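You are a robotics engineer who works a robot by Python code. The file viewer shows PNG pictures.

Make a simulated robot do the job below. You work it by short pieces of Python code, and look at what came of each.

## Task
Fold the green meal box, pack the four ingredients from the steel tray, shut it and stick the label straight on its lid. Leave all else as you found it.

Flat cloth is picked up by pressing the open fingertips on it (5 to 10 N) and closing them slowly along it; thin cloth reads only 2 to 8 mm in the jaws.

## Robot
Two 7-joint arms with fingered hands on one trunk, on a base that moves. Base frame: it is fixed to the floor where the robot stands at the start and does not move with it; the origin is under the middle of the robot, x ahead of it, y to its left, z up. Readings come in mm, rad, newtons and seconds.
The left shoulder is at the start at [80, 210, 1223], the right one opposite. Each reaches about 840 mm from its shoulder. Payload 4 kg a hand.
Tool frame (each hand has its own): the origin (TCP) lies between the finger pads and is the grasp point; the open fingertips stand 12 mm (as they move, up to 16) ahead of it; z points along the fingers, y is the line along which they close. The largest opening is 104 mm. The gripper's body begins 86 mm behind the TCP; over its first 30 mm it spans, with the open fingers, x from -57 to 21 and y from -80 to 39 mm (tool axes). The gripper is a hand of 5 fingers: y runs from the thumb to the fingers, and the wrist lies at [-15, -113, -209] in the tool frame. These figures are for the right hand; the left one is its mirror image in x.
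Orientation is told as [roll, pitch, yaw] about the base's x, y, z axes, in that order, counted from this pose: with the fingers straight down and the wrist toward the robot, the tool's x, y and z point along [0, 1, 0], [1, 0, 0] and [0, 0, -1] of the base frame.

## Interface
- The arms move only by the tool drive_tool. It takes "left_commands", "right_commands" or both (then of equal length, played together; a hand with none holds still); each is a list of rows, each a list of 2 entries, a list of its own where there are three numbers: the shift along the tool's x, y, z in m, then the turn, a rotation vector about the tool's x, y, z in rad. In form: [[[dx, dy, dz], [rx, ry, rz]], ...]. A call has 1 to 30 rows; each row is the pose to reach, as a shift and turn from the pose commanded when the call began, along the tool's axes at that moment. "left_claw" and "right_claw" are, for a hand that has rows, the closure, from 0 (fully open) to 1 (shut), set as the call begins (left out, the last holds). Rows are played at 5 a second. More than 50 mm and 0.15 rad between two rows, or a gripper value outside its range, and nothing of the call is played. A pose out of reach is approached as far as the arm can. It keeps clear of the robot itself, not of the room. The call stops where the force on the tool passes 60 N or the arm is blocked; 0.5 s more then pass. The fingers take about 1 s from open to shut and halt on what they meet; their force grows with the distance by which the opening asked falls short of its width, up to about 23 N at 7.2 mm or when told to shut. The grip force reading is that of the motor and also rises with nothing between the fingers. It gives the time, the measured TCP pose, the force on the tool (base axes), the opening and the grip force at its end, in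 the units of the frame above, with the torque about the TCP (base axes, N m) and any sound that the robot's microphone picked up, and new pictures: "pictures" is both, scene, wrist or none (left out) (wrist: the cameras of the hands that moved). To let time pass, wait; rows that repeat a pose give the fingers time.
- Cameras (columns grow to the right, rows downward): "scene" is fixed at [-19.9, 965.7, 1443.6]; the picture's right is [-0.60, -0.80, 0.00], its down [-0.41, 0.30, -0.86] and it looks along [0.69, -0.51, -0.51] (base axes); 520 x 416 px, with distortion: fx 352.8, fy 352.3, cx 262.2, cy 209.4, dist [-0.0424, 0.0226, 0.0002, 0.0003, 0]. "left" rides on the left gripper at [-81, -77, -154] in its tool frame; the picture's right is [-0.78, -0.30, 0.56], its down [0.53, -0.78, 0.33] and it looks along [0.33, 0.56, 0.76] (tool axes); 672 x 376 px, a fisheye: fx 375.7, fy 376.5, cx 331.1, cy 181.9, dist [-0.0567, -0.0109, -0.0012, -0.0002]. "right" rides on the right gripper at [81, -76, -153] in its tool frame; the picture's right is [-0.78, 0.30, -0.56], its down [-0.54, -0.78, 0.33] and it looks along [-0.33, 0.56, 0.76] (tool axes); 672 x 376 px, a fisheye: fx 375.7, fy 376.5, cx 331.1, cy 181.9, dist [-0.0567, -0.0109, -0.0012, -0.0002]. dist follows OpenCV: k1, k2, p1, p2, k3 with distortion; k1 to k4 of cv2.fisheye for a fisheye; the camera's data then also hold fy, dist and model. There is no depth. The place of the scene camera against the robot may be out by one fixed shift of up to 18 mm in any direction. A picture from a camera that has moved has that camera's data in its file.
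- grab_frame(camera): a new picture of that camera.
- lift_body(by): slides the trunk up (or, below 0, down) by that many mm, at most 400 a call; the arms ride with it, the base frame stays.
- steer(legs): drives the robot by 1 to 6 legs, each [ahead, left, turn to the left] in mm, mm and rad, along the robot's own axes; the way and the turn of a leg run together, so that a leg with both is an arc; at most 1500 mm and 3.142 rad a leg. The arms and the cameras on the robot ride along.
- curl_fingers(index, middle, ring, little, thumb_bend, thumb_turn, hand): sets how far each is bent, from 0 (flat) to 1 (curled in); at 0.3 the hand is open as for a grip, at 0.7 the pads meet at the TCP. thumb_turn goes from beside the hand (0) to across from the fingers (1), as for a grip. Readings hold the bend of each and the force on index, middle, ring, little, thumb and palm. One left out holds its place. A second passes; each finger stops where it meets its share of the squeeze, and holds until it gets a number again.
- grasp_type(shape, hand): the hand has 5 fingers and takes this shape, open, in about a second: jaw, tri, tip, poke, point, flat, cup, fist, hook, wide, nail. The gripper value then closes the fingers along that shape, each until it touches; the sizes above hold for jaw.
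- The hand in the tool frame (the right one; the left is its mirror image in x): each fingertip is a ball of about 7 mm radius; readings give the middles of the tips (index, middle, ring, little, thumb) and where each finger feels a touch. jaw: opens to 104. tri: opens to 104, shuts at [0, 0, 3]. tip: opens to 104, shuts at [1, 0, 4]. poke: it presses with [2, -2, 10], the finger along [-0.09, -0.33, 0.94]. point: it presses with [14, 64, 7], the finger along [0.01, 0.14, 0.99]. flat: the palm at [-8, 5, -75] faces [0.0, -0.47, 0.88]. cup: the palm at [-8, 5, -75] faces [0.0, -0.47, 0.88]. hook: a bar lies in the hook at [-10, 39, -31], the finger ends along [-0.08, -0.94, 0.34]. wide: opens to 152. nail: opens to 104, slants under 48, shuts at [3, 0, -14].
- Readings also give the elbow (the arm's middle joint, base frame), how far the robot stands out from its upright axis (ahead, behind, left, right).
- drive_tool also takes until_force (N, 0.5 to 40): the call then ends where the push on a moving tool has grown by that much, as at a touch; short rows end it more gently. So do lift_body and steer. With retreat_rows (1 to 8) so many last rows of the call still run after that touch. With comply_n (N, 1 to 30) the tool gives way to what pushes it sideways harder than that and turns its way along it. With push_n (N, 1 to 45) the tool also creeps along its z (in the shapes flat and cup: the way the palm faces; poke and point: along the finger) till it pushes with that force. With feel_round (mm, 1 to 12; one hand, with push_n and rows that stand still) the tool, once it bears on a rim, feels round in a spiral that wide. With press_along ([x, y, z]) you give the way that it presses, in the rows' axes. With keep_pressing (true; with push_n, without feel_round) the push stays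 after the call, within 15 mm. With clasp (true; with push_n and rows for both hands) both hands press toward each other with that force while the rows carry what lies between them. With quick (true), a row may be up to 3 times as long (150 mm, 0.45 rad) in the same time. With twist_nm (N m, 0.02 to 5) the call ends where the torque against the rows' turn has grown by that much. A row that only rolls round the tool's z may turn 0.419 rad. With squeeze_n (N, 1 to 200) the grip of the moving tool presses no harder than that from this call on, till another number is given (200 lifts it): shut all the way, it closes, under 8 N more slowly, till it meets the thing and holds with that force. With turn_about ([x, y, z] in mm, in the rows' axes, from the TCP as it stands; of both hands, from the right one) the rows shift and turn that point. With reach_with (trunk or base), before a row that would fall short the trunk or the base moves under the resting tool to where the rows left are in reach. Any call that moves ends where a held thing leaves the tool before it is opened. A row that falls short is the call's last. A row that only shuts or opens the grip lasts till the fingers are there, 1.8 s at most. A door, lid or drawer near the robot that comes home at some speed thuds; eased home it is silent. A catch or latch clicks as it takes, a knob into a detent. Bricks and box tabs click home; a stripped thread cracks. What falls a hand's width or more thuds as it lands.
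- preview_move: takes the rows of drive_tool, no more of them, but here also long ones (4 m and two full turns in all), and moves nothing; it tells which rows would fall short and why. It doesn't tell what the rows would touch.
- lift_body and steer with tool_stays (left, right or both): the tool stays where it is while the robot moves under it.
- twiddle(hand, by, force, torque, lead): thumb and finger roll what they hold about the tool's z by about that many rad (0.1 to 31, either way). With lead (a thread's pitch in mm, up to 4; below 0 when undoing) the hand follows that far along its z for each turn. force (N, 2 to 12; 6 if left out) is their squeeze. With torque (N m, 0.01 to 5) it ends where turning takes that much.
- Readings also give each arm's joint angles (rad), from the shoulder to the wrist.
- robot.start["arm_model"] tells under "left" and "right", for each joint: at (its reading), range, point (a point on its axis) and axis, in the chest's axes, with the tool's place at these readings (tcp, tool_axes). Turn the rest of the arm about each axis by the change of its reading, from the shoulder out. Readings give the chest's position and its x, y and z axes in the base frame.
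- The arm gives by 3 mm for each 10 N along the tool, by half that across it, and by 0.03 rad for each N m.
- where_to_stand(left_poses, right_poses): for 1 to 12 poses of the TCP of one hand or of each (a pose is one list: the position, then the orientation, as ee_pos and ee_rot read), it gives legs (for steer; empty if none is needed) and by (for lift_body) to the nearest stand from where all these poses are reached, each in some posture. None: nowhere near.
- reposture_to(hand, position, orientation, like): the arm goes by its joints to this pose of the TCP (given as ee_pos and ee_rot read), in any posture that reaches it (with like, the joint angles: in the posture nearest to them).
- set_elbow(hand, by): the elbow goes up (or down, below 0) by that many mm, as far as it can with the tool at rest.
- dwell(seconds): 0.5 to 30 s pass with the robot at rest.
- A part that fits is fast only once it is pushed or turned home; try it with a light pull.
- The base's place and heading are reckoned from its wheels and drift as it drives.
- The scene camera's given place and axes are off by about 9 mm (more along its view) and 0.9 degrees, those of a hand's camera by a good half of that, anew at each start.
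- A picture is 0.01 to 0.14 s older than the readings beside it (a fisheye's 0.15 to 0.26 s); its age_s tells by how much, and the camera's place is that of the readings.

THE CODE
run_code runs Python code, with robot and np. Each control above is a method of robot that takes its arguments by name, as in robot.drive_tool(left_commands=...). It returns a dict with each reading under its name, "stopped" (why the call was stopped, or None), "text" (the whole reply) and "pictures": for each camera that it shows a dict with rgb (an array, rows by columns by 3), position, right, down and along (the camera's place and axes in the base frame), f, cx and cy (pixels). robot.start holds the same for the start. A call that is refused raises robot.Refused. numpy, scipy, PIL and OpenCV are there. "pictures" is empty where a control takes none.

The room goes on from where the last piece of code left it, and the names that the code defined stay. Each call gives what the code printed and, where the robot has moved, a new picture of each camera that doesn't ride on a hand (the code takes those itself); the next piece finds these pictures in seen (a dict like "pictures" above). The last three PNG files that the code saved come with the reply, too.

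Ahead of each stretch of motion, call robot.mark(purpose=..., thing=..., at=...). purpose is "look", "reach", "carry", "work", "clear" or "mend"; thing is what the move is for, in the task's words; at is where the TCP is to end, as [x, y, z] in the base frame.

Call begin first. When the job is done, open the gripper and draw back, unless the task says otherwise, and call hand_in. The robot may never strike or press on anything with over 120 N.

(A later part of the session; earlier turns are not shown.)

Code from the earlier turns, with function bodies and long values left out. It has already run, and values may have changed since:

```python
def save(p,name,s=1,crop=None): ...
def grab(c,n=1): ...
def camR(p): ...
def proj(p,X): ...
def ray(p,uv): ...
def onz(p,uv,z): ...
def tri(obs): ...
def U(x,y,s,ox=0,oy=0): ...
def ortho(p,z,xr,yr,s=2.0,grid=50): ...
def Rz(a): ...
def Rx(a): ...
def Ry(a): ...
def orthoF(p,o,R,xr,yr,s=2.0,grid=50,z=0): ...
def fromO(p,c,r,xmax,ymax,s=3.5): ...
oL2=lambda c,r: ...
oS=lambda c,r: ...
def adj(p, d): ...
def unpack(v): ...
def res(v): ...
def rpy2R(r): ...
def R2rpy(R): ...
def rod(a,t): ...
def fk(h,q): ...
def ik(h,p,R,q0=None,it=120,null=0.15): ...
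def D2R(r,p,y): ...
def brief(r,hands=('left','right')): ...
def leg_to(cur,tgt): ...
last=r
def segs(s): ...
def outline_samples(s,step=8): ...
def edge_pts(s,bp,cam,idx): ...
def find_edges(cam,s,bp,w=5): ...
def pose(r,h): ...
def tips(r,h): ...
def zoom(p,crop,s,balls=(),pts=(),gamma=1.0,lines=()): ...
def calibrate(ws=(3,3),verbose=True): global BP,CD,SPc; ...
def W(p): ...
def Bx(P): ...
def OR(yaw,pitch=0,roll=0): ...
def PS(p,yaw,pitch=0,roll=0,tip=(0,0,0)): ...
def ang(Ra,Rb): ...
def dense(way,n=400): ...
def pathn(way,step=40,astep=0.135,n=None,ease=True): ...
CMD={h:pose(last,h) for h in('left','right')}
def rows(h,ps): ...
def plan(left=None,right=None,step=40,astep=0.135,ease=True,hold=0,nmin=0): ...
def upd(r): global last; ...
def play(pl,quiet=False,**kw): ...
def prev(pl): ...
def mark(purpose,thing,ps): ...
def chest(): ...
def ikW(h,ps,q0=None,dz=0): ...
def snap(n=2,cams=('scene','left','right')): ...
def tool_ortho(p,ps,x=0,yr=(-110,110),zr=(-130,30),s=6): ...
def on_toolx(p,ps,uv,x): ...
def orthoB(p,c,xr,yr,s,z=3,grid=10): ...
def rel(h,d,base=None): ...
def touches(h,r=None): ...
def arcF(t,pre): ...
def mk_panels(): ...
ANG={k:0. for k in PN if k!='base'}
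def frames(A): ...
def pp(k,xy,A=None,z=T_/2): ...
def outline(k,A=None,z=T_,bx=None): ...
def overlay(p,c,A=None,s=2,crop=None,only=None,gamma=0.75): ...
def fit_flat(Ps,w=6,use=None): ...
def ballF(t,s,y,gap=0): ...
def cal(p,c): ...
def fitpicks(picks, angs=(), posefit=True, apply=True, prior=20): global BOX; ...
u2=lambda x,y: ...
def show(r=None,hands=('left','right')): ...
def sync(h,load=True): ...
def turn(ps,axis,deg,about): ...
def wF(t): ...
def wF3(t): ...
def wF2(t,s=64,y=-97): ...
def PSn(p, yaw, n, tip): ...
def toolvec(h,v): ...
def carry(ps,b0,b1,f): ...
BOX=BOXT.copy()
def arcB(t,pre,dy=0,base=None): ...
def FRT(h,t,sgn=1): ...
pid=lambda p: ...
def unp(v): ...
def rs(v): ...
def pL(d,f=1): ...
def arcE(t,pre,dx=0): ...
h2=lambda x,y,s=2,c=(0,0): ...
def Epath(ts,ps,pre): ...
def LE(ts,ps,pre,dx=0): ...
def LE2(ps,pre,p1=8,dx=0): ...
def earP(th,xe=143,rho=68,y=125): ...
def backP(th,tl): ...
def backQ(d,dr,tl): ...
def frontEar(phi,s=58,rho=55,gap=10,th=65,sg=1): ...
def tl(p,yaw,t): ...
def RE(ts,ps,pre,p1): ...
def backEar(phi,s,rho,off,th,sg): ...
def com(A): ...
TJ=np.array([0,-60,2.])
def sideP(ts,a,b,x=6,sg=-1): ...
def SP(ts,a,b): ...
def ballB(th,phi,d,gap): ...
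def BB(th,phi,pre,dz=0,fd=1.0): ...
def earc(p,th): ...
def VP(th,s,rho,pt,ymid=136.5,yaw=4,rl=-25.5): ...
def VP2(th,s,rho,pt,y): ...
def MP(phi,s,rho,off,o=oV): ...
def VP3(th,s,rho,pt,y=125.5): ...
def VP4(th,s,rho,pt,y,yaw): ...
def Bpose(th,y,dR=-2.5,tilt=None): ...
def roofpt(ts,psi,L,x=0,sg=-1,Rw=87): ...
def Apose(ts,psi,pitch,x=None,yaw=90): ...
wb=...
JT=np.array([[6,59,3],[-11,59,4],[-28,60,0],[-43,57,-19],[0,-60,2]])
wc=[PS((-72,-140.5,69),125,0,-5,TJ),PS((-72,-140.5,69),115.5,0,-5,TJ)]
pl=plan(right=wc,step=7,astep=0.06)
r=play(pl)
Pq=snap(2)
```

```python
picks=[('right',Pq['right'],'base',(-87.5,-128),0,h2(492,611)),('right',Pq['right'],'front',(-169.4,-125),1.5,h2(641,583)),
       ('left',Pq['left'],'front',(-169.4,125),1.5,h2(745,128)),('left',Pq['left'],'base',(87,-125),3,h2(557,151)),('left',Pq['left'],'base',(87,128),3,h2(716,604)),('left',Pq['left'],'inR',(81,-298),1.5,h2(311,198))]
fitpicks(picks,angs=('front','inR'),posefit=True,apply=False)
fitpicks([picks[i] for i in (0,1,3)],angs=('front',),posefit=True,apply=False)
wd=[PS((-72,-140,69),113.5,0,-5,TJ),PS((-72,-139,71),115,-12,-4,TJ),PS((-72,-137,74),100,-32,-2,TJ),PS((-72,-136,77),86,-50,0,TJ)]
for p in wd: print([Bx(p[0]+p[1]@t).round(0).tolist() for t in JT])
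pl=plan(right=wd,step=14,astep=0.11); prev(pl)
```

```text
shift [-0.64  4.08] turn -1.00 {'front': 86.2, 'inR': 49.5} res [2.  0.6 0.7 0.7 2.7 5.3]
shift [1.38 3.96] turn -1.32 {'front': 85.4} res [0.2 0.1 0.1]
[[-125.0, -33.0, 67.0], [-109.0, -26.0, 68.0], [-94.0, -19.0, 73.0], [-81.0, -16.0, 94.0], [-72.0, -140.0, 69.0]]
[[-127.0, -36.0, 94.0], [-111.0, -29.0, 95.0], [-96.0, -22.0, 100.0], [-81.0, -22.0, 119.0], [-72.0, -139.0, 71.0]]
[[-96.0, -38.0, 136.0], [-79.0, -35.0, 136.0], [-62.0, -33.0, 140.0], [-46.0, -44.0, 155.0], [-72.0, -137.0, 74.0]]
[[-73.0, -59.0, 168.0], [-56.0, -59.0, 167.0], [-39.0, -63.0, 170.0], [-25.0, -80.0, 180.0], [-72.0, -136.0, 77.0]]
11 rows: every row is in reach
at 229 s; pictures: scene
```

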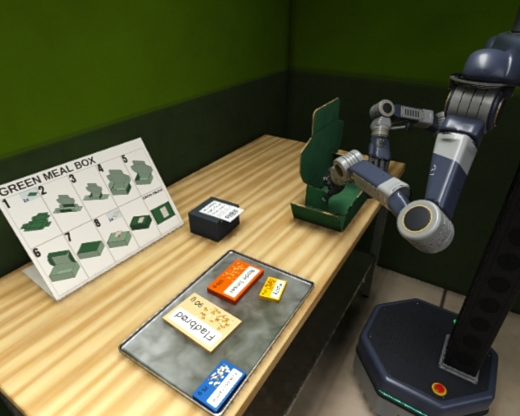

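```python
wd=[PS((-72,-140,69),113,0,-5,TJ),PS((-72,-138.5,71),114.5,-12,-4,TJ),PS((-72,-136,74),101,-32,-2,TJ),PS((-72,-135,76),86,-50,0,TJ)]
pa=plan(right=wd[:1],step=3,astep=0.025,ease=False)['right']
old=CMD['right']; CMD['right']=wd[0]
pb=plan(right=wd[1:],step=14,astep=0.11)['right']; CMD['right']=old
pl={'right':pa+pb}; print(len(pa),len(pb)); prev(pl)
mark('work','right inner wall of the meal box',wd[-1])
r=play(pl); show(last,('left',))
Pq=snap(2)
fitpicks([picks[i] for i in (0,1,3)],angs=('front',),posefit=True,apply=False)
BOXold=BOX.copy()
save(overlay(Pq['left'],'left',s=2),'b.png')
save(overlay(Pq['right'],'right',s=2),'c.png')
save(overlay(Pq['scene'],'scene',s=4,crop=(230,80,450,270)),'a.png')
```

```text
2 11
13 rows: every row is in reach
t 234.2 stopped None []
  right tcp [ -70.1 -100.2  122.7] ypr [ 85.7 -50.    0.2] err [-0.7 -2.2 -0.5] F [-0.5 -0.4 -0.1] open 103.0 ff [0.1, 0.1, 0.0, 0.0, 1.1, 0.0]
     tips [[-73.1, -61.9, 162.7], [-56.0, -60.6, 165.5], [-39.4, -63.1, 169.0], [-25.4, -82.0, 178.7], [-73.0, -137.6, 76.3]] q [1.41, 0.368, -1.386, 1.536, 1.881, -1.581, -1.536] elbow [-372. -317.  139.]
   touches right [(4, [-72.1, -130.9, 76.7], 'off', [0.9, 6.7, 0.4])]
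t 234.2 stopped None []
  left tcp [ 18.4 120.4  47.9] ypr [-90.1  -0.3  32.1] err [0.4 1.4 6.2] F [2.4 1.7 9.8] open 3.6 ff [15.2, 0.0, 0.0, 0.0, 16.3, 0.0]
     tips [[16.5, 121.8, 44.8], [-5.6, 122.5, 103.1], [5.1, 125.9, 117.9], [11.7, 125.3, 126.8], [18.8, 134.1, 45.4]] q [1.422, 0.787, -1.881, 1.881, 1.07, -0.801, -1.26] elbow [-313.  426.  216.]
   touches left [(0, [17.1, 126.8, 44.2], 'off', [0.6, 5.1, -0.6]), (4, [18.8, 129.2, 45.5], 'off', [-0.0, -4.9, 0.0])]
shift [1.38 3.96] turn -1.32 {'front': 85.4} res [0.2 0.1 0.1]
at 234 s; pictures: scene, b.png, c.png, a.png
```

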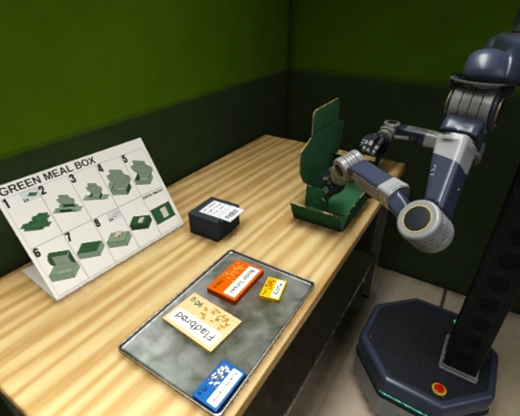

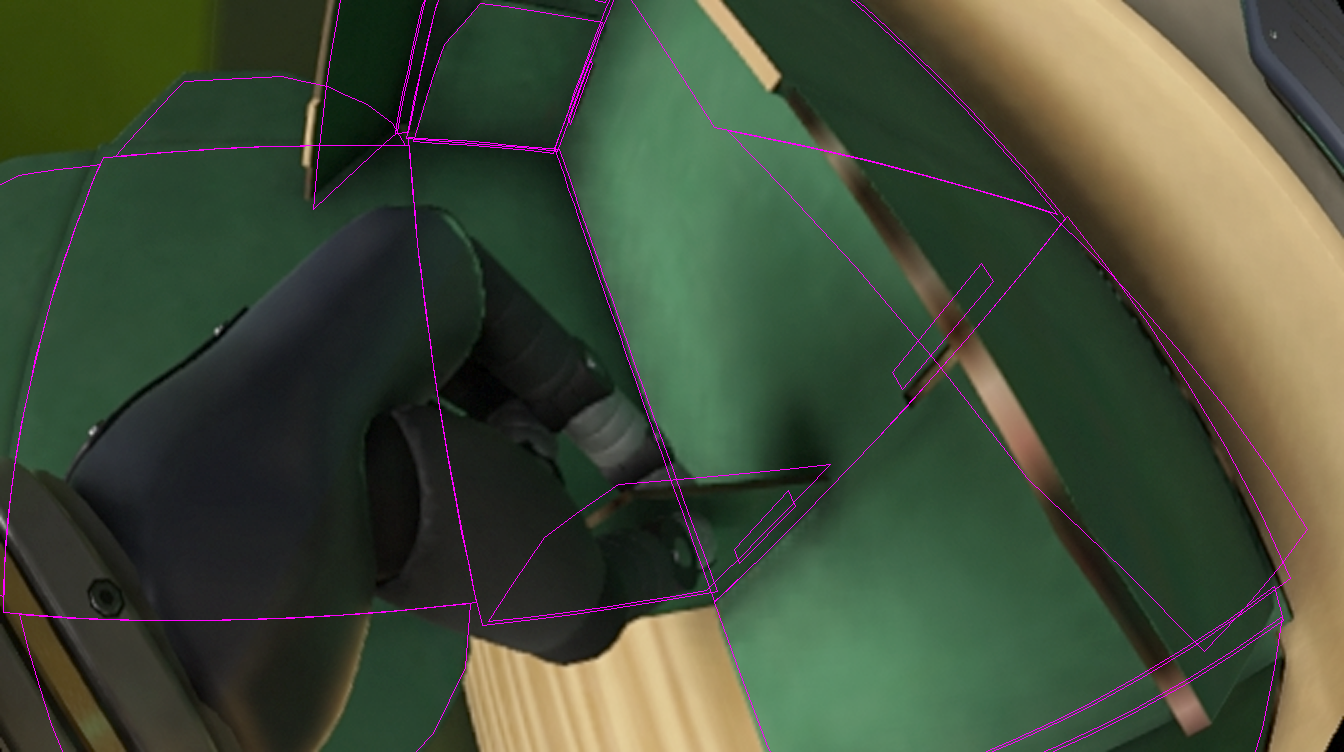

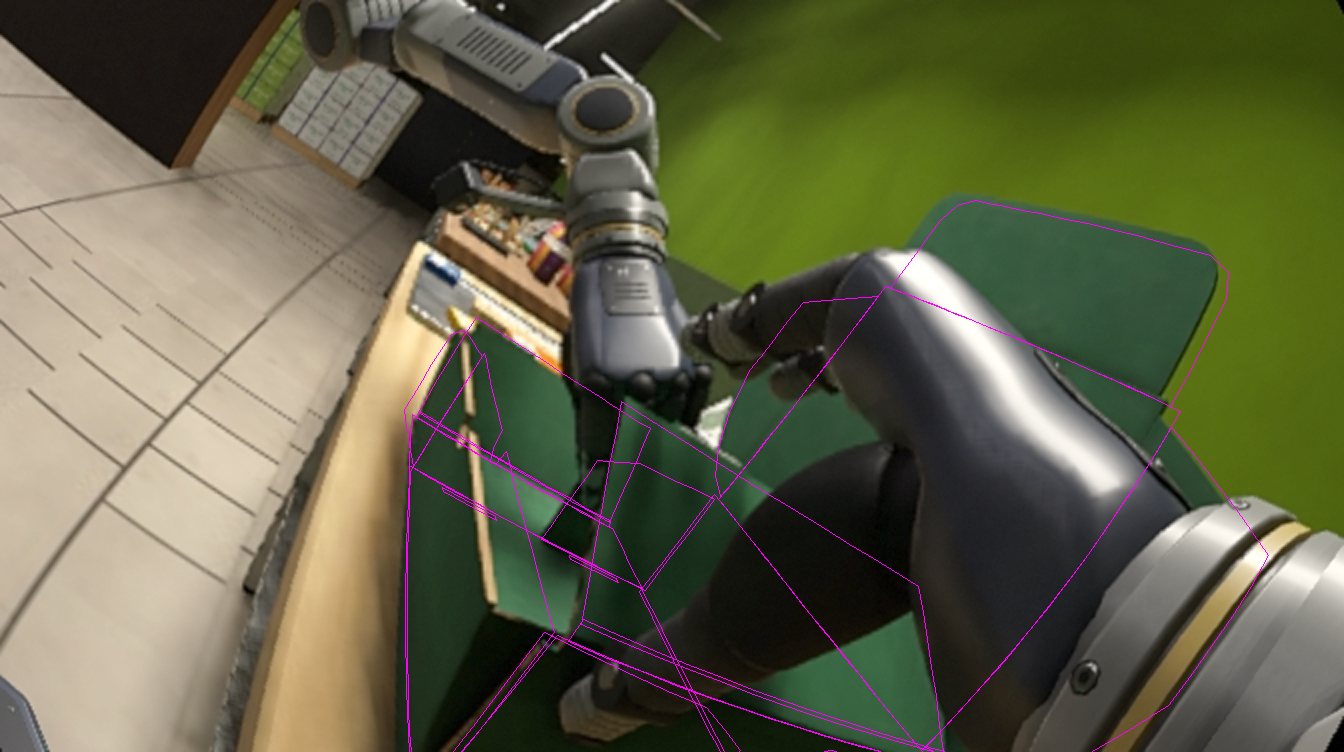

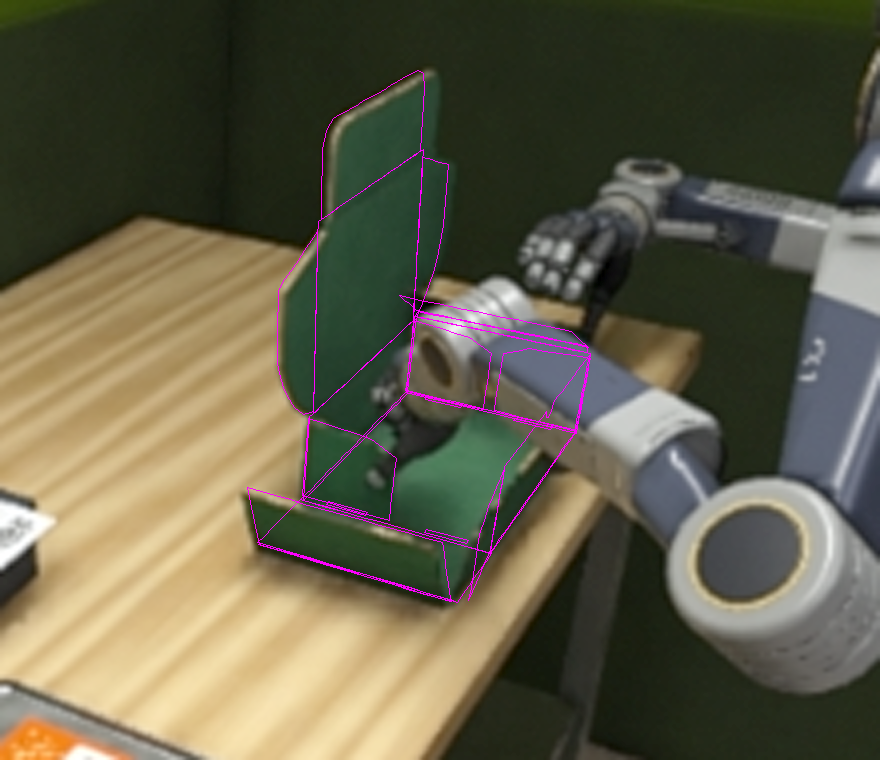

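```python
fitpicks([picks[i] for i in (0,1,3)],angs=('front',),posefit=True,apply=True)
pk=[('left',Pq['left'],'front',(-169.4,125),1.5,h2(778,85)),('right',Pq['right'],'front',(-169.4,-125),1.5,h2(492,603)),('right',Pq['right'],'sideR',(-87.5,-211.5),0,h2(556,650)),('right',Pq['right'],'inR',(-81,-298),0,h2(621,401))]
fitpicks(pk,angs=('front','sideR','inR'),posefit=False,apply=True)
show()
print(pp('sideR',(0,-211.5)),pp('topR',(0,-218.5)),pp('inR',(0,-298)),pp('efR',(-163.1,-182.7)),pp('efR',(-151.6,-206.5)))
A=dict(ANG); A.update(sideR=90,topR=90,inR=90,front=90); print(pp('sideR',(0,-211.5),A),pp('topR',(0,-218.5),A),pp('inR',(0,-298),A),pp('efR',(-163.1,-182.7),A))
save(overlay(Pq['right'],'right',s=4,crop=(190,150,430,376)),'c.png')
```

```text
shift [1.38 3.96] turn -1.32 {'front': 85.4} res [0.2 0.1 0.1]
shift [0. 0.] turn 0.00 {'front': 79.5, 'sideR': 83.1, 'inR': 57.5} res [0.6 3.8 1.9 2.3]
t 234.2 stopped None []
  left tcp [ 14.4 116.8  47.9] ypr [-88.8  -0.3  32.1] err [0.3 1.4 6.2] F [2.4 1.8 9.8] open 3.6 ff [15.2, 0.0, 0.0, 0.0, 16.3, 0.0]
     tips [[12.4, 118.1, 44.8], [-9.7, 118.3, 103.1], [0.9, 122.0, 117.9], [7.5, 121.5, 126.8], [14.4, 130.5, 45.4]] q [1.422, 0.787, -1.881, 1.881, 1.07, -0.801, -1.26] elbow [-324.  414.  216.]
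   touches left [(0, [12.9, 123.2, 44.2], 'off', [0.5, 5.1, -0.6]), (4, [14.5, 125.6, 45.5], 'off', [0.1, -4.9, 0.0])]
  right tcp [ -69.  -105.8  122.7] ypr [ 87.1 -50.    0.2] err [-0.6 -2.2 -0.5] F [-0.5 -0.4 -0.1] open 103.0 ff [0.1, 0.1, 0.0, 0.0, 1.1, 0.0]
     tips [[-72.9, -67.5, 162.7], [-55.9, -65.8, 165.5], [-39.3, -67.9, 169.0], [-24.7, -86.6, 178.7], [-71.1, -143.2, 76.3]] q [1.41, 0.368, -1.386, 1.536, 1.881, -1.581, -1.536] elbow [-366. -330.  139.]
   touches right [(4, [-70.3, -136.5, 76.7], 'off', [0.7, 6.7, 0.4])]
[   0.  -138.    84.4] [   0.   -137.62   91.39] [  0.   -68.35 130.41] [ -44.13 -125.     86.84] [ -18.63 -125.     79.86]
[   0. -128.   85.] [   0. -121.   85.] [   0.  -121.     5.5] [ -29.3 -125.    77.6]
at 234 s; pictures: c.png
```

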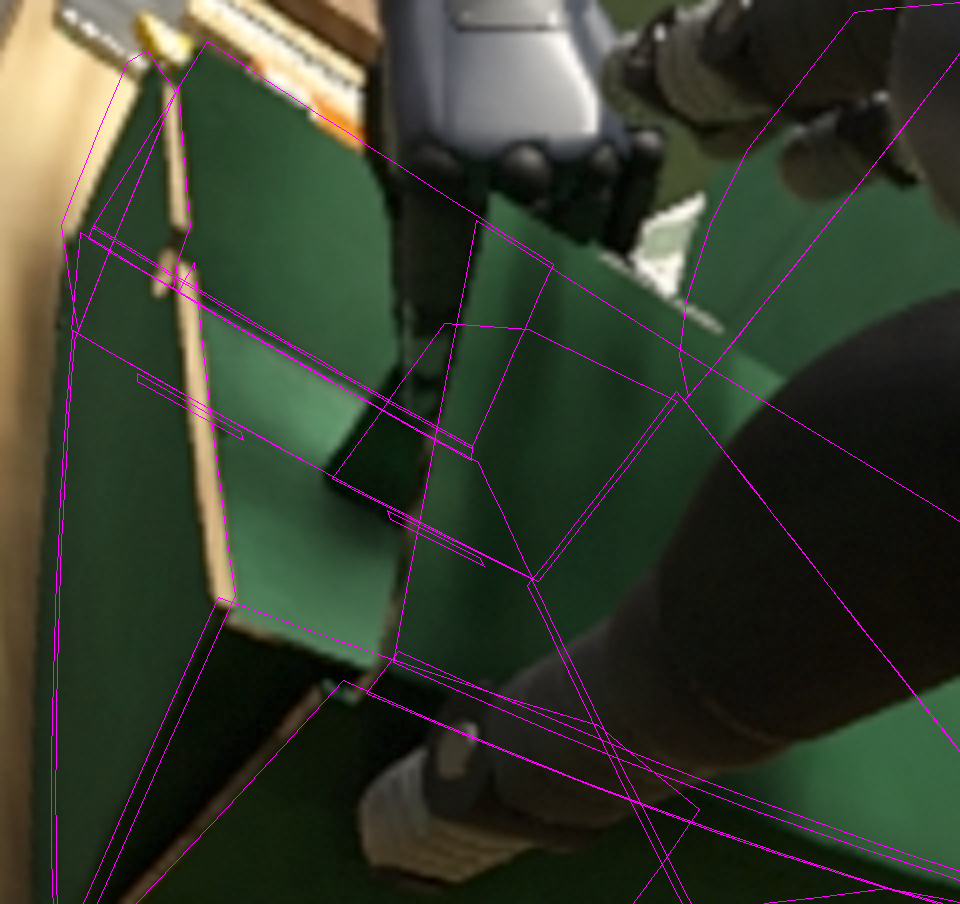

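```python
def TH_(c): return (0,-60+52*c,2+2*np.sin(np.pi*c))
sync('right',False)
s2=PS((-70,-139,73),86,-47,0,TH_(0.42))
pl=plan(right=[s2],step=3.2,ease=False); print(len(pl['right']))
mark('work','right inner wall of the meal box',s2)
r=play(pl,right_claw=0.42); print(r['right_bend'],r['right_fingertips'])
Pq=snap(2)
save(overlay(Pq['left'],'left',s=2),'b.png')
save(overlay(Pq['right'],'right',s=2),'c.png')
```

```text
7
t 236.0 stopped None []
  right tcp [ -70.  -115.7  104.4] ypr [ 86.  -47.1   0.1] err [-1.6  0.2  0.8] F [ 0.6 -2.5 -0.3] open 64.2 ff [0.1, 0.9, 0.0, 0.0, 2.6, 0.0]
     tips [[-74.7, -88.9, 126.2], [-57.9, -89.5, 127.2], [-41.9, -95.2, 127.6], [-27.8, -105.5, 136.9], [-71.3, -142.7, 70.2]] q [1.454, 0.36, -1.405, 1.524, 1.82, -1.592, -1.559] elbow [-371. -329.  142.]
   touches right [(1, [-61.0, -83.7, 121.8], 'off', [-3.1, 5.8, -5.5]), (4, [-71.6, -136.4, 71.7], 'off', [-0.4, 6.4, 1.5])]
[0.49, 0.48, 0.51, 0.52, 0.42, 0.99] [[6.5, 34.0, 4.5], [-10.3, 35.1, 4.2], [-26.6, 32.2, 0.6], [-41.4, 32.7, -12.6], [-0.6, -43.5, 3.5]]
at 236 s; pictures: scene, b.png, c.png
```

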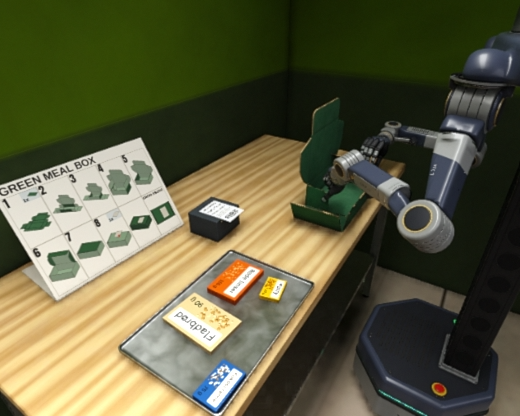

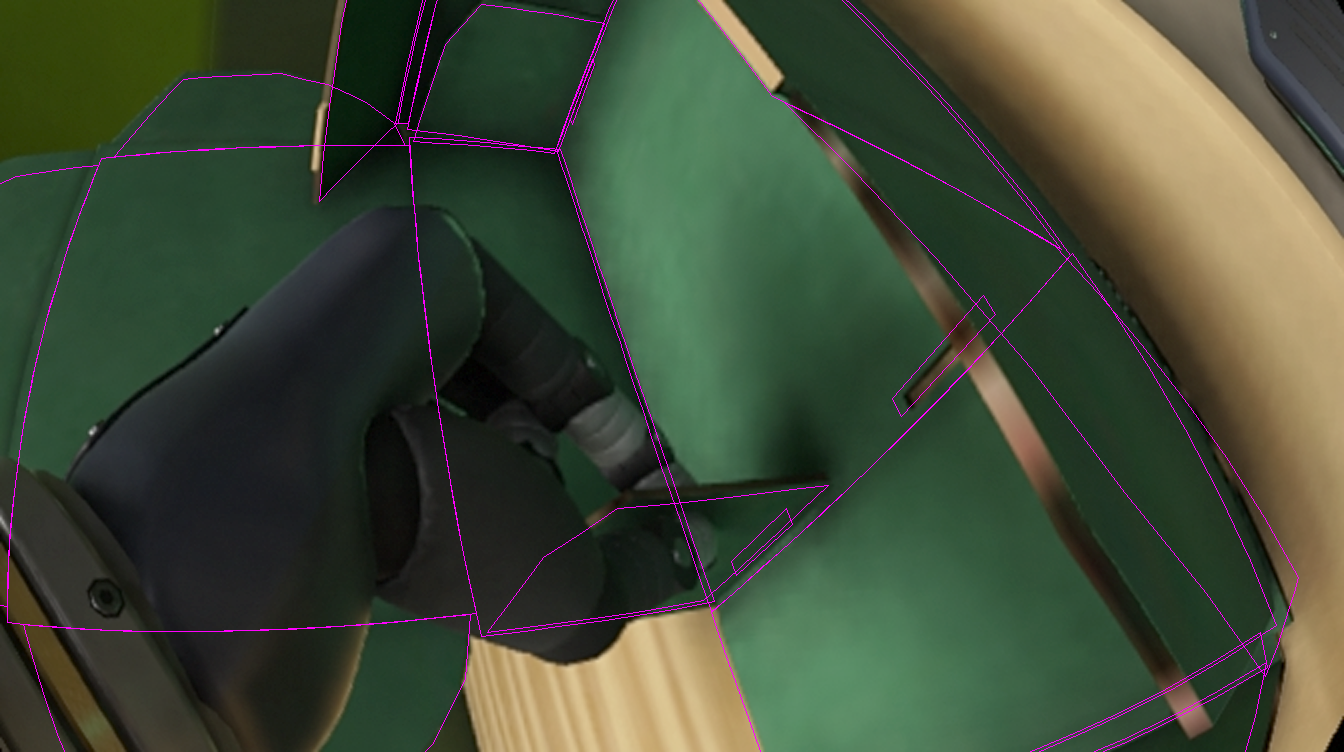

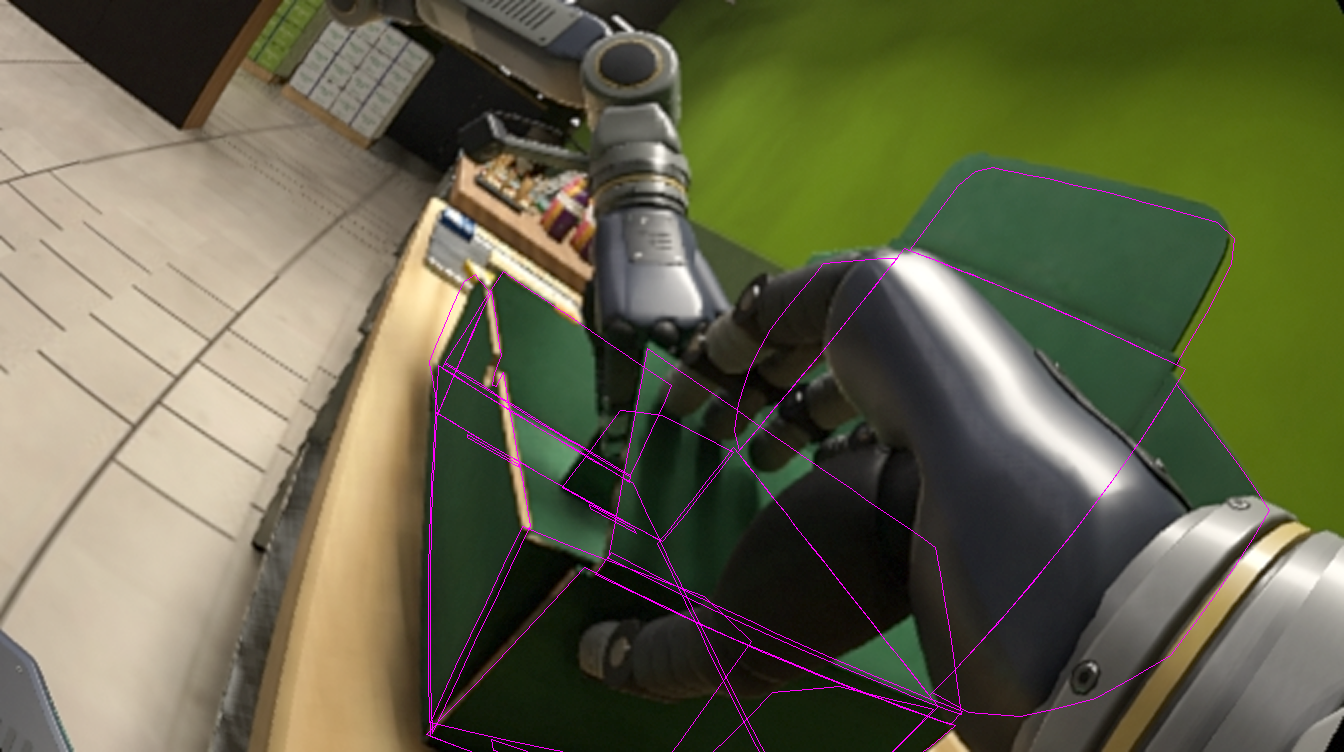

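```python
def THl(c): return (0,-63+52*c,3.5)
s3=[PS((-70,-139,71),86,-30,0,THl(0.5)),PS((-70,-139,64),87,-6,0,THl(0.6))]
pl=plan(right=s3,step=7,astep=0.065); print(len(pl['right'])); prev(pl)
mark('work','right inner wall of the meal box',s3[-1])
r=play(pl,right_claw=0.6); print(r['right_bend'],r['right_fingertips']); show(last,('left',))
Pq=snap(2)
ANG.update(sideR=87,topR=30,inR=90)
save(overlay(Pq['left'],'left',s=2),'b.png')
save(overlay(Pq['right'],'right',s=2),'c.png')
```

```text
13
13 rows: every row is in reach
t 239.5 stopped stopped in row 13 (right hand): the held thing left the tool; the commanded pose is now the measured one []
  right tcp [ -68.7 -105.6   72.2] ypr [87.2 -6.4 -0.2] err [0. 0. 0.] F [-0.  -0.9  0.7] open 42.7 ff [0.1, 1.0, 0.0, 0.0, 1.8, 0.0]
     tips [[-72.9, -76.8, 71.2], [-56.2, -76.2, 72.0], [-40.7, -78.1, 76.1], [-23.6, -79.2, 87.4], [-69.5, -135.3, 65.2]] q [1.124, 0.621, -1.487, 1.824, 1.278, -1.405, -0.997] elbow [-308. -389.  178.]
   touches right [(1, [-51.7, -75.9, 63.9], 'off', [4.4, 0.3, -8.1]), (4, [-69.8, -128.7, 65.8], 'off', [-0.3, 6.6, 0.6])]
[0.54, 0.52, 0.54, 0.54, 0.54, 1.0] [[5.7, 28.3, 4.1], [-11.0, 29.8, 3.6], [-26.6, 29.1, -0.6], [-43.7, 30.1, -11.8], [-0.6, -30.3, 3.7]]
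t 239.5 stopped stopped in row 13 (right hand): the held thing left the tool; the commanded pose is now the measured one []
  left tcp [ 14.9 115.4  50.7] ypr [-88.9  -0.2  32.4] err [0.9 0.1 9. ] F [0.8 0.8 2.6] open 3.6 ff [14.5, 0.0, 0.0, 0.0, 15.1, 0.1]
     tips [[13.0, 116.7, 47.6], [-9.4, 116.9, 105.7], [1.2, 120.5, 120.7], [7.7, 120.0, 129.6], [15.0, 129.1, 48.3]] q [1.424, 0.787, -1.881, 1.888, 1.065, -0.801, -1.255] elbow [-327.  414.  214.]
   touches left [(0, [13.2, 121.1, 48.0], 'off', [0.2, 4.3, 0.4]), (4, [14.5, 124.6, 47.8], 'off', [-0.5, -4.5, -0.4])]
at 239 s; pictures: scene, b.png, c.png
```

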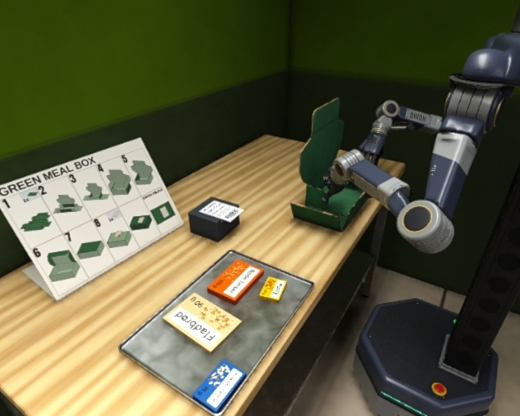

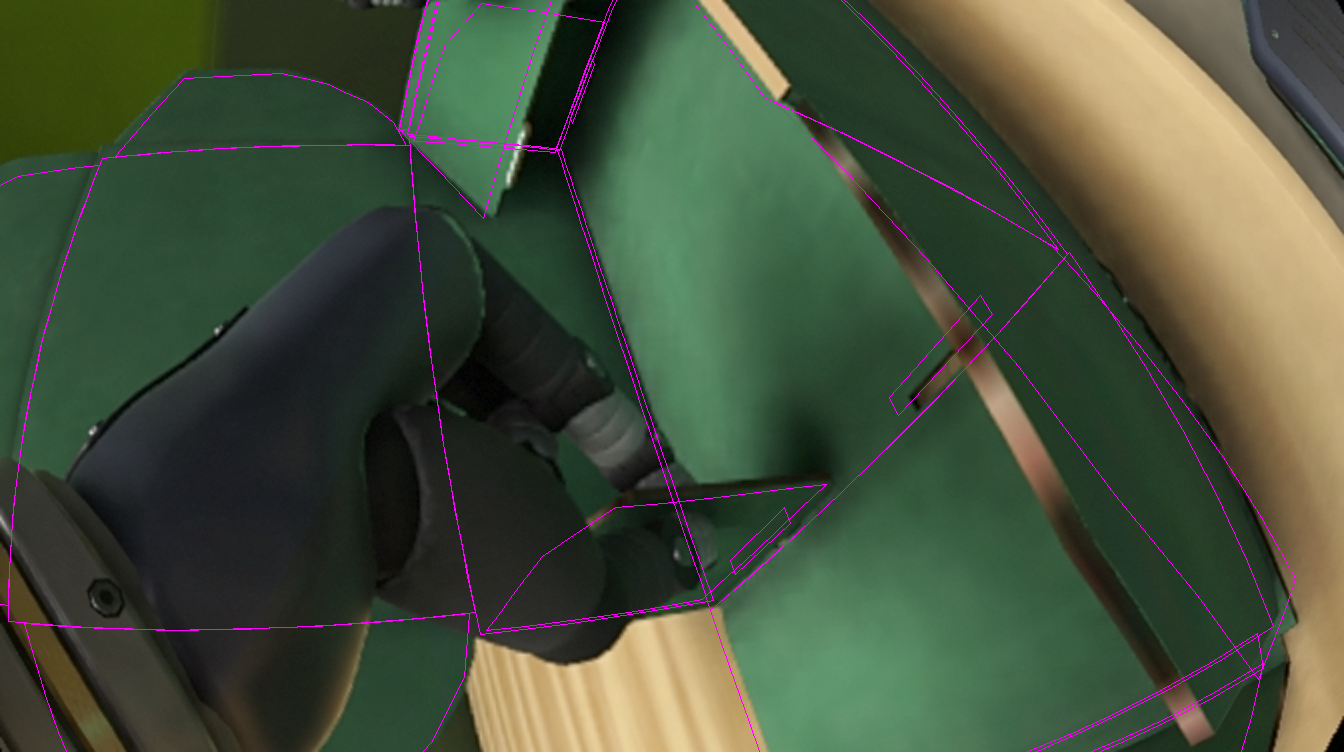

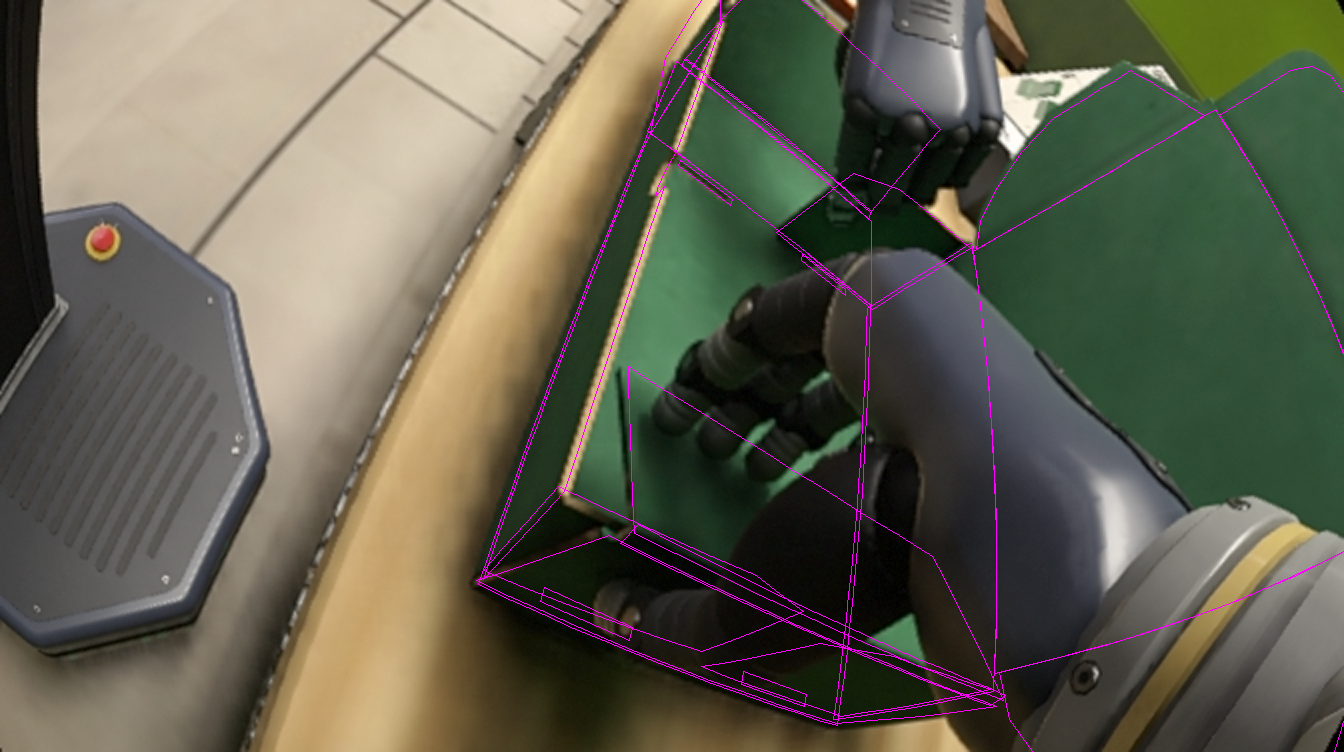

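```python
sync('left',False); sync('right',False)
lp=rel('left',[0,0,-6])
s4=[PS((-68,-138,54),89,0,0,THl(0.7)),PS((-68,-138,42),90,0,0,THl(0.8))]
pl=plan(right=s4,step=4,astep=0.05); n=len(pl['right']); print(n)
pl['left']=[rel('left',[0,0,-3])]+[lp]*(n-1)
mark('work','right inner wall of the meal box',s4[-1])
r=play(pl,right_claw=0.8); print(r['right_bend'],r['right_fingertips'])
Pq=snap(2)
ANG.update(sideR=89,topR=55,inR=105)
save(overlay(Pq['left'],'left',s=2),'b.png')
save(overlay(Pq['right'],'right',s=2),'c.png')
```

```text
9
t 241.5 stopped None []
  right tcp [ -66.6 -113.5   59. ] ypr [89.9 -1.2 -1. ] err [0.2 0.3 8.6] F [ 1.7  2.4 28.8] open 34.7 ff [11.2, 8.9, 4.3, 0.1, 11.2, 0.0]
     tips [[-73.7, -90.9, 56.8], [-55.2, -89.8, 56.9], [-38.2, -92.6, 59.8], [-24.5, -93.1, 73.3], [-66.4, -134.0, 56.9]] q [1.072, 0.656, -1.504, 1.796, 1.229, -1.412, -1.004] elbow [-294. -399.  186.]
   touches right [(0, [-73.6, -93.8, 52.0], 'off', [0.1, -2.9, -4.8]), (1, [-53.5, -90.7, 50.6], 'off', [1.7, -0.9, -6.3]), (2, [-36.5, -94.7, 52.7], 'off', [1.7, -2.2, -7.1]), (4, [-66.2, -129.6, 57.1], 'off', [0.2, 4.4, 0.2])]
  left tcp [ 13.3 115.9  48.8] ypr [-88.9  -0.4  32.7] err [-1.6  0.5  4.1] F [ 2.9  1.  11.8] open 3.6 ff [15.2, 0.0, 0.0, 0.0, 16.2, 0.0]
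     tips [[11.4, 117.2, 45.7], [-11.3, 117.6, 103.7], [-0.8, 121.3, 118.7], [5.7, 120.8, 127.6], [13.4, 129.6, 46.3]] q [1.424, 0.782, -1.888, 1.88, 1.063, -0.791, -1.264] elbow [-325.  413.  213.]
   touches left [(0, [11.6, 121.5, 45.3], 'off', [0.3, 4.3, -0.4]), (4, [14.5, 125.0, 47.6], 'off', [1.1, -4.6, 1.3])]
[0.59, 0.57, 0.6, 0.61, 0.57, 1.0] [[7.1, 22.6, 2.6], [-11.4, 23.7, 2.8], [-28.4, 21.0, 0.1], [-42.3, 20.8, -13.1], [-0.2, -20.5, 1.7]]
at 242 s; pictures: scene, b.png, c.png
```

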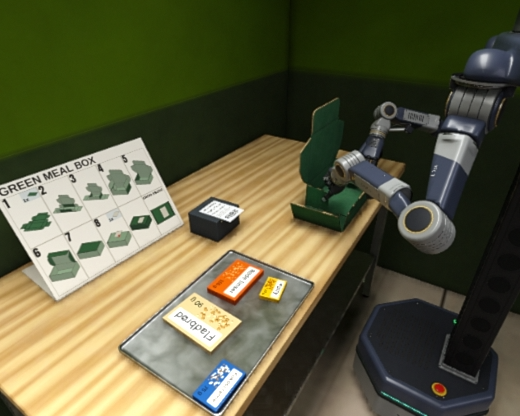

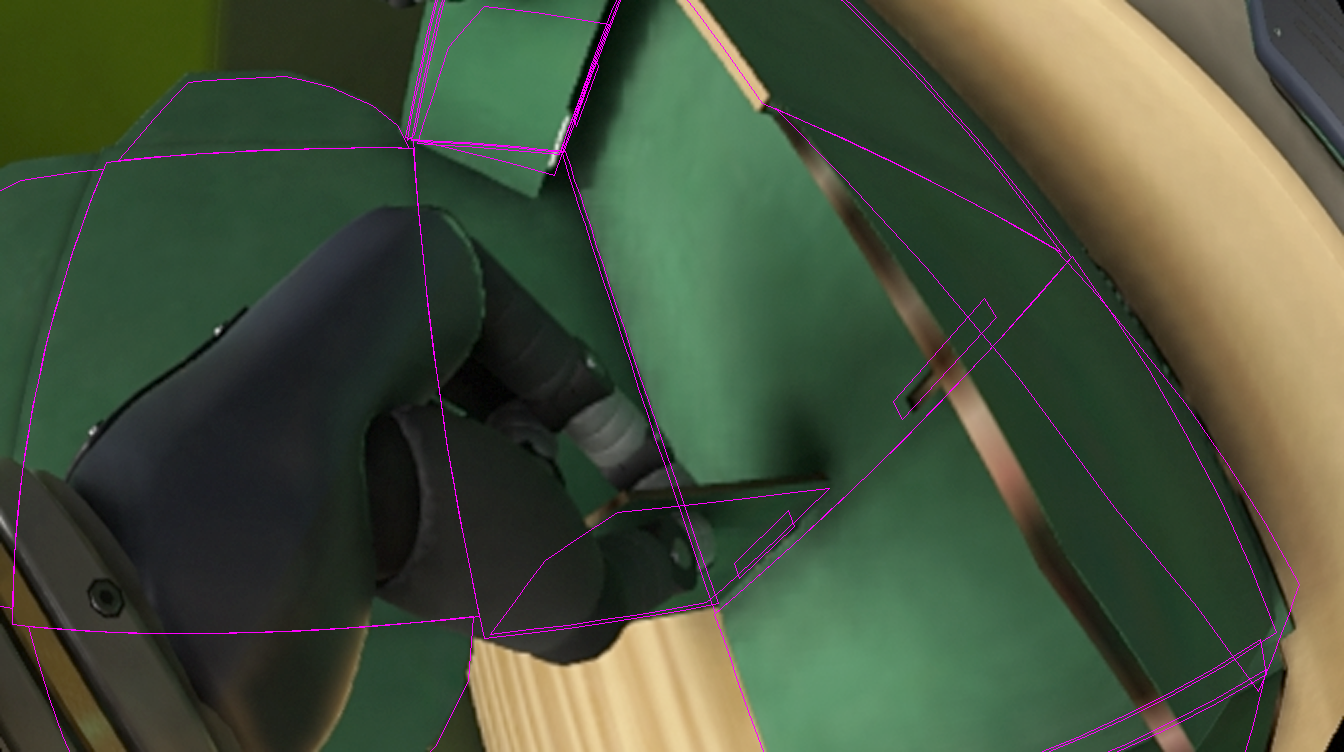

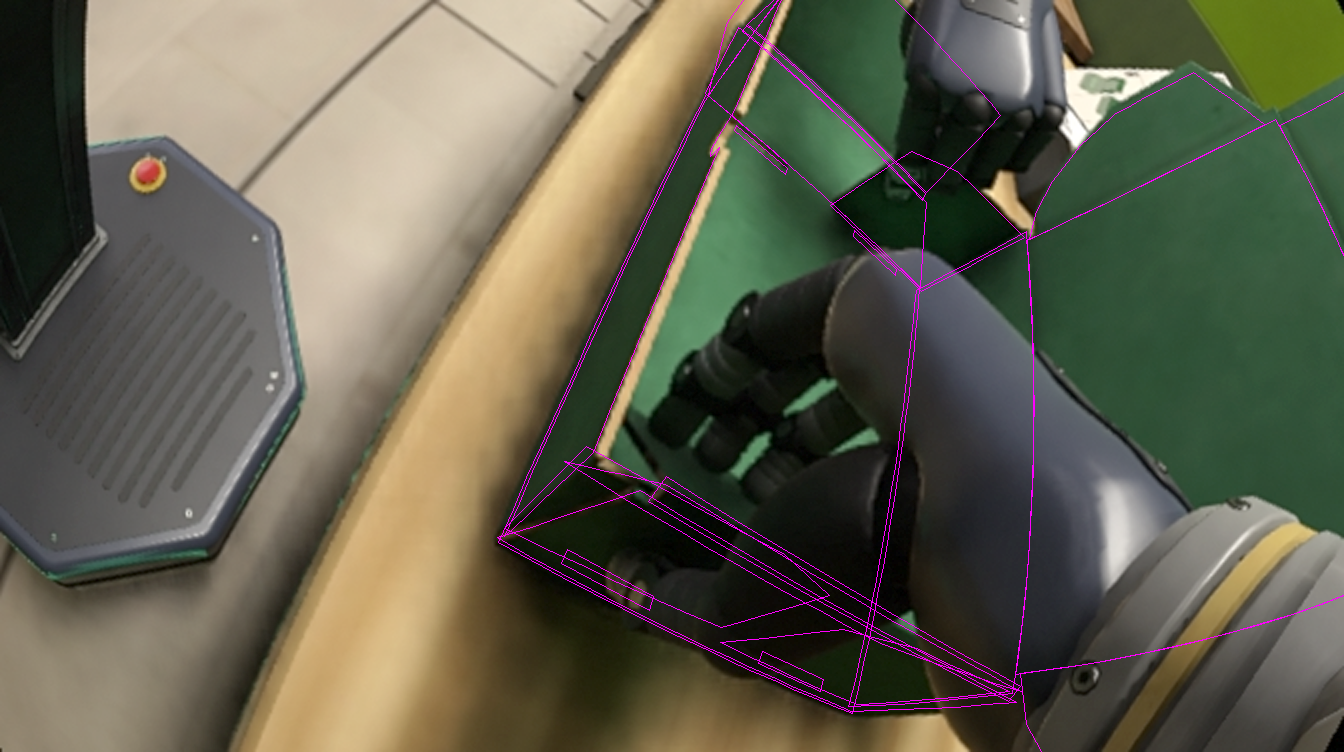

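```python
TC=(0,-21,2.5)
sync('right',False)
print(Bx(CMD['right'][0]+CMD['right'][1]@np.array(TC)))
# true commanded pose lies 8.6 mm lower than the measured one
CMD['right']=(s4[-1][0].copy(),s4[-1][1].copy())
s5=PS((-66,-135.5,59),92,-12,0,TC)
pl=plan(right=[s5],step=4,astep=0.06); print(len(pl['right']))
mark('mend','right inner wall of the meal box',s5)
r=play(pl); print(r['right_bend'],r['right_fingertips'])
r=robot.curl_fingers(index=0.0,hand='right'); upd(r); show(); print(r['right_bend'],r['right_fingertips'])
Pq=snap(2)
ANG.update(sideR=89,topR=30,inR=100,front=80.5)
save(overlay(Pq['left'],'left',s=2),'b.png')
save(overlay(Pq['right'],'right',s=2),'c.png')
```

```text
[ -66.63 -134.46   56.06]
7
t 243.3 stopped None []
  right tcp [ -66.5 -116.4   66.5] ypr [ 91.9 -12.3  -0.2] err [ 0.2 -0.9  0.7] F [ 0.2  0.7 -0.6] open 30.2 ff [5.5, 2.1, 0.7, 0.0, 9.3, 0.0]
     tips [[-71.8, -94.2, 68.1], [-56.1, -94.4, 67.9], [-39.1, -96.7, 70.6], [-25.0, -98.4, 82.5], [-67.1, -132.9, 60.7]] q [1.162, 0.604, -1.459, 1.719, 1.415, -1.445, -1.213] elbow [-317. -387.  174.]
   touches right [(0, [-71.8, -98.0, 65.1], 'off', [-0.1, -3.8, -3.0]), (1, [-55.0, -98.7, 64.2], 'off', [1.2, -4.3, -3.7]), (2, [-39.1, -100.5, 68.0], 'off', [-0.1, -3.8, -2.6]), (4, [-67.5, -128.6, 61.2], 'off', [-0.4, 4.3, 0.5])]
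[0.59, 0.59, 0.61, 0.63, 0.6, 1.0] [[4.5, 22.2, 3.2], [-11.1, 21.5, 3.3], [-28.1, 19.3, 0.1], [-42.2, 19.7, -11.9], [1.1, -17.3, 2.2]]
t 244.5 stopped None []
  left tcp [ 14.1 114.   48.9] ypr [-88.8  -0.3  32.7] err [-0.8 -1.4  4.2] F [ 1.3  1.5 11.6] open 3.6 ff [15.5, 0.0, 0.1, 0.1, 16.6, 0.0]
     tips [[12.2, 115.3, 45.8], [-10.5, 115.6, 103.8], [-0.0, 119.3, 118.8], [6.5, 118.8, 127.7], [14.2, 127.7, 46.4]] q [1.426, 0.782, -1.888, 1.883, 1.061, -0.792, -1.26] elbow [-325.  411.  216.]
     mean F [ 0.42  1.25 11.97]
   touches left [(0, [12.5, 119.6, 45.3], 'off', [0.3, 4.3, -0.5]), (4, [13.8, 123.1, 46.9], 'off', [-0.3, -4.6, 0.5])]
  right tcp [ -65.  -117.3   66.8] ypr [ 92.2 -12.4  -0.2] err [ 1.7 -1.8  1. ] F [-1.2 -3.5  0.2] open 55.1 ff [0.0, 4.9, 1.5, 0.1, 8.0, 0.0]
     tips [[-73.2, -64.5, 75.4], [-54.6, -93.0, 67.8], [-39.2, -96.4, 71.2], [-23.5, -99.1, 82.8], [-65.6, -133.9, 61.5]] q [1.161, 0.604, -1.456, 1.719, 1.419, -1.447, -1.215] elbow [-317. -387.  174.]
     mean F [-0.57 -2.28 -0.16]
   touches right [(1, [-56.1, -97.0, 63.3], 'off', [-1.4, -4.0, -4.5]), (2, [-38.8, -100.5, 67.5], 'off', [0.5, -4.1, -3.7]), (4, [-65.1, -128.2, 61.1], 'off', [0.5, 5.6, -0.4])]
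[0.35, 0.58, 0.6, 0.63, 0.6, 1.0] [[6.2, 53.7, 3.0], [-11.3, 23.5, 4.2], [-26.6, 20.4, 0.1], [-42.2, 19.7, -11.9], [1.2, -17.3, 1.6]]
at 244 s; pictures: scene, b.png, c.png
```

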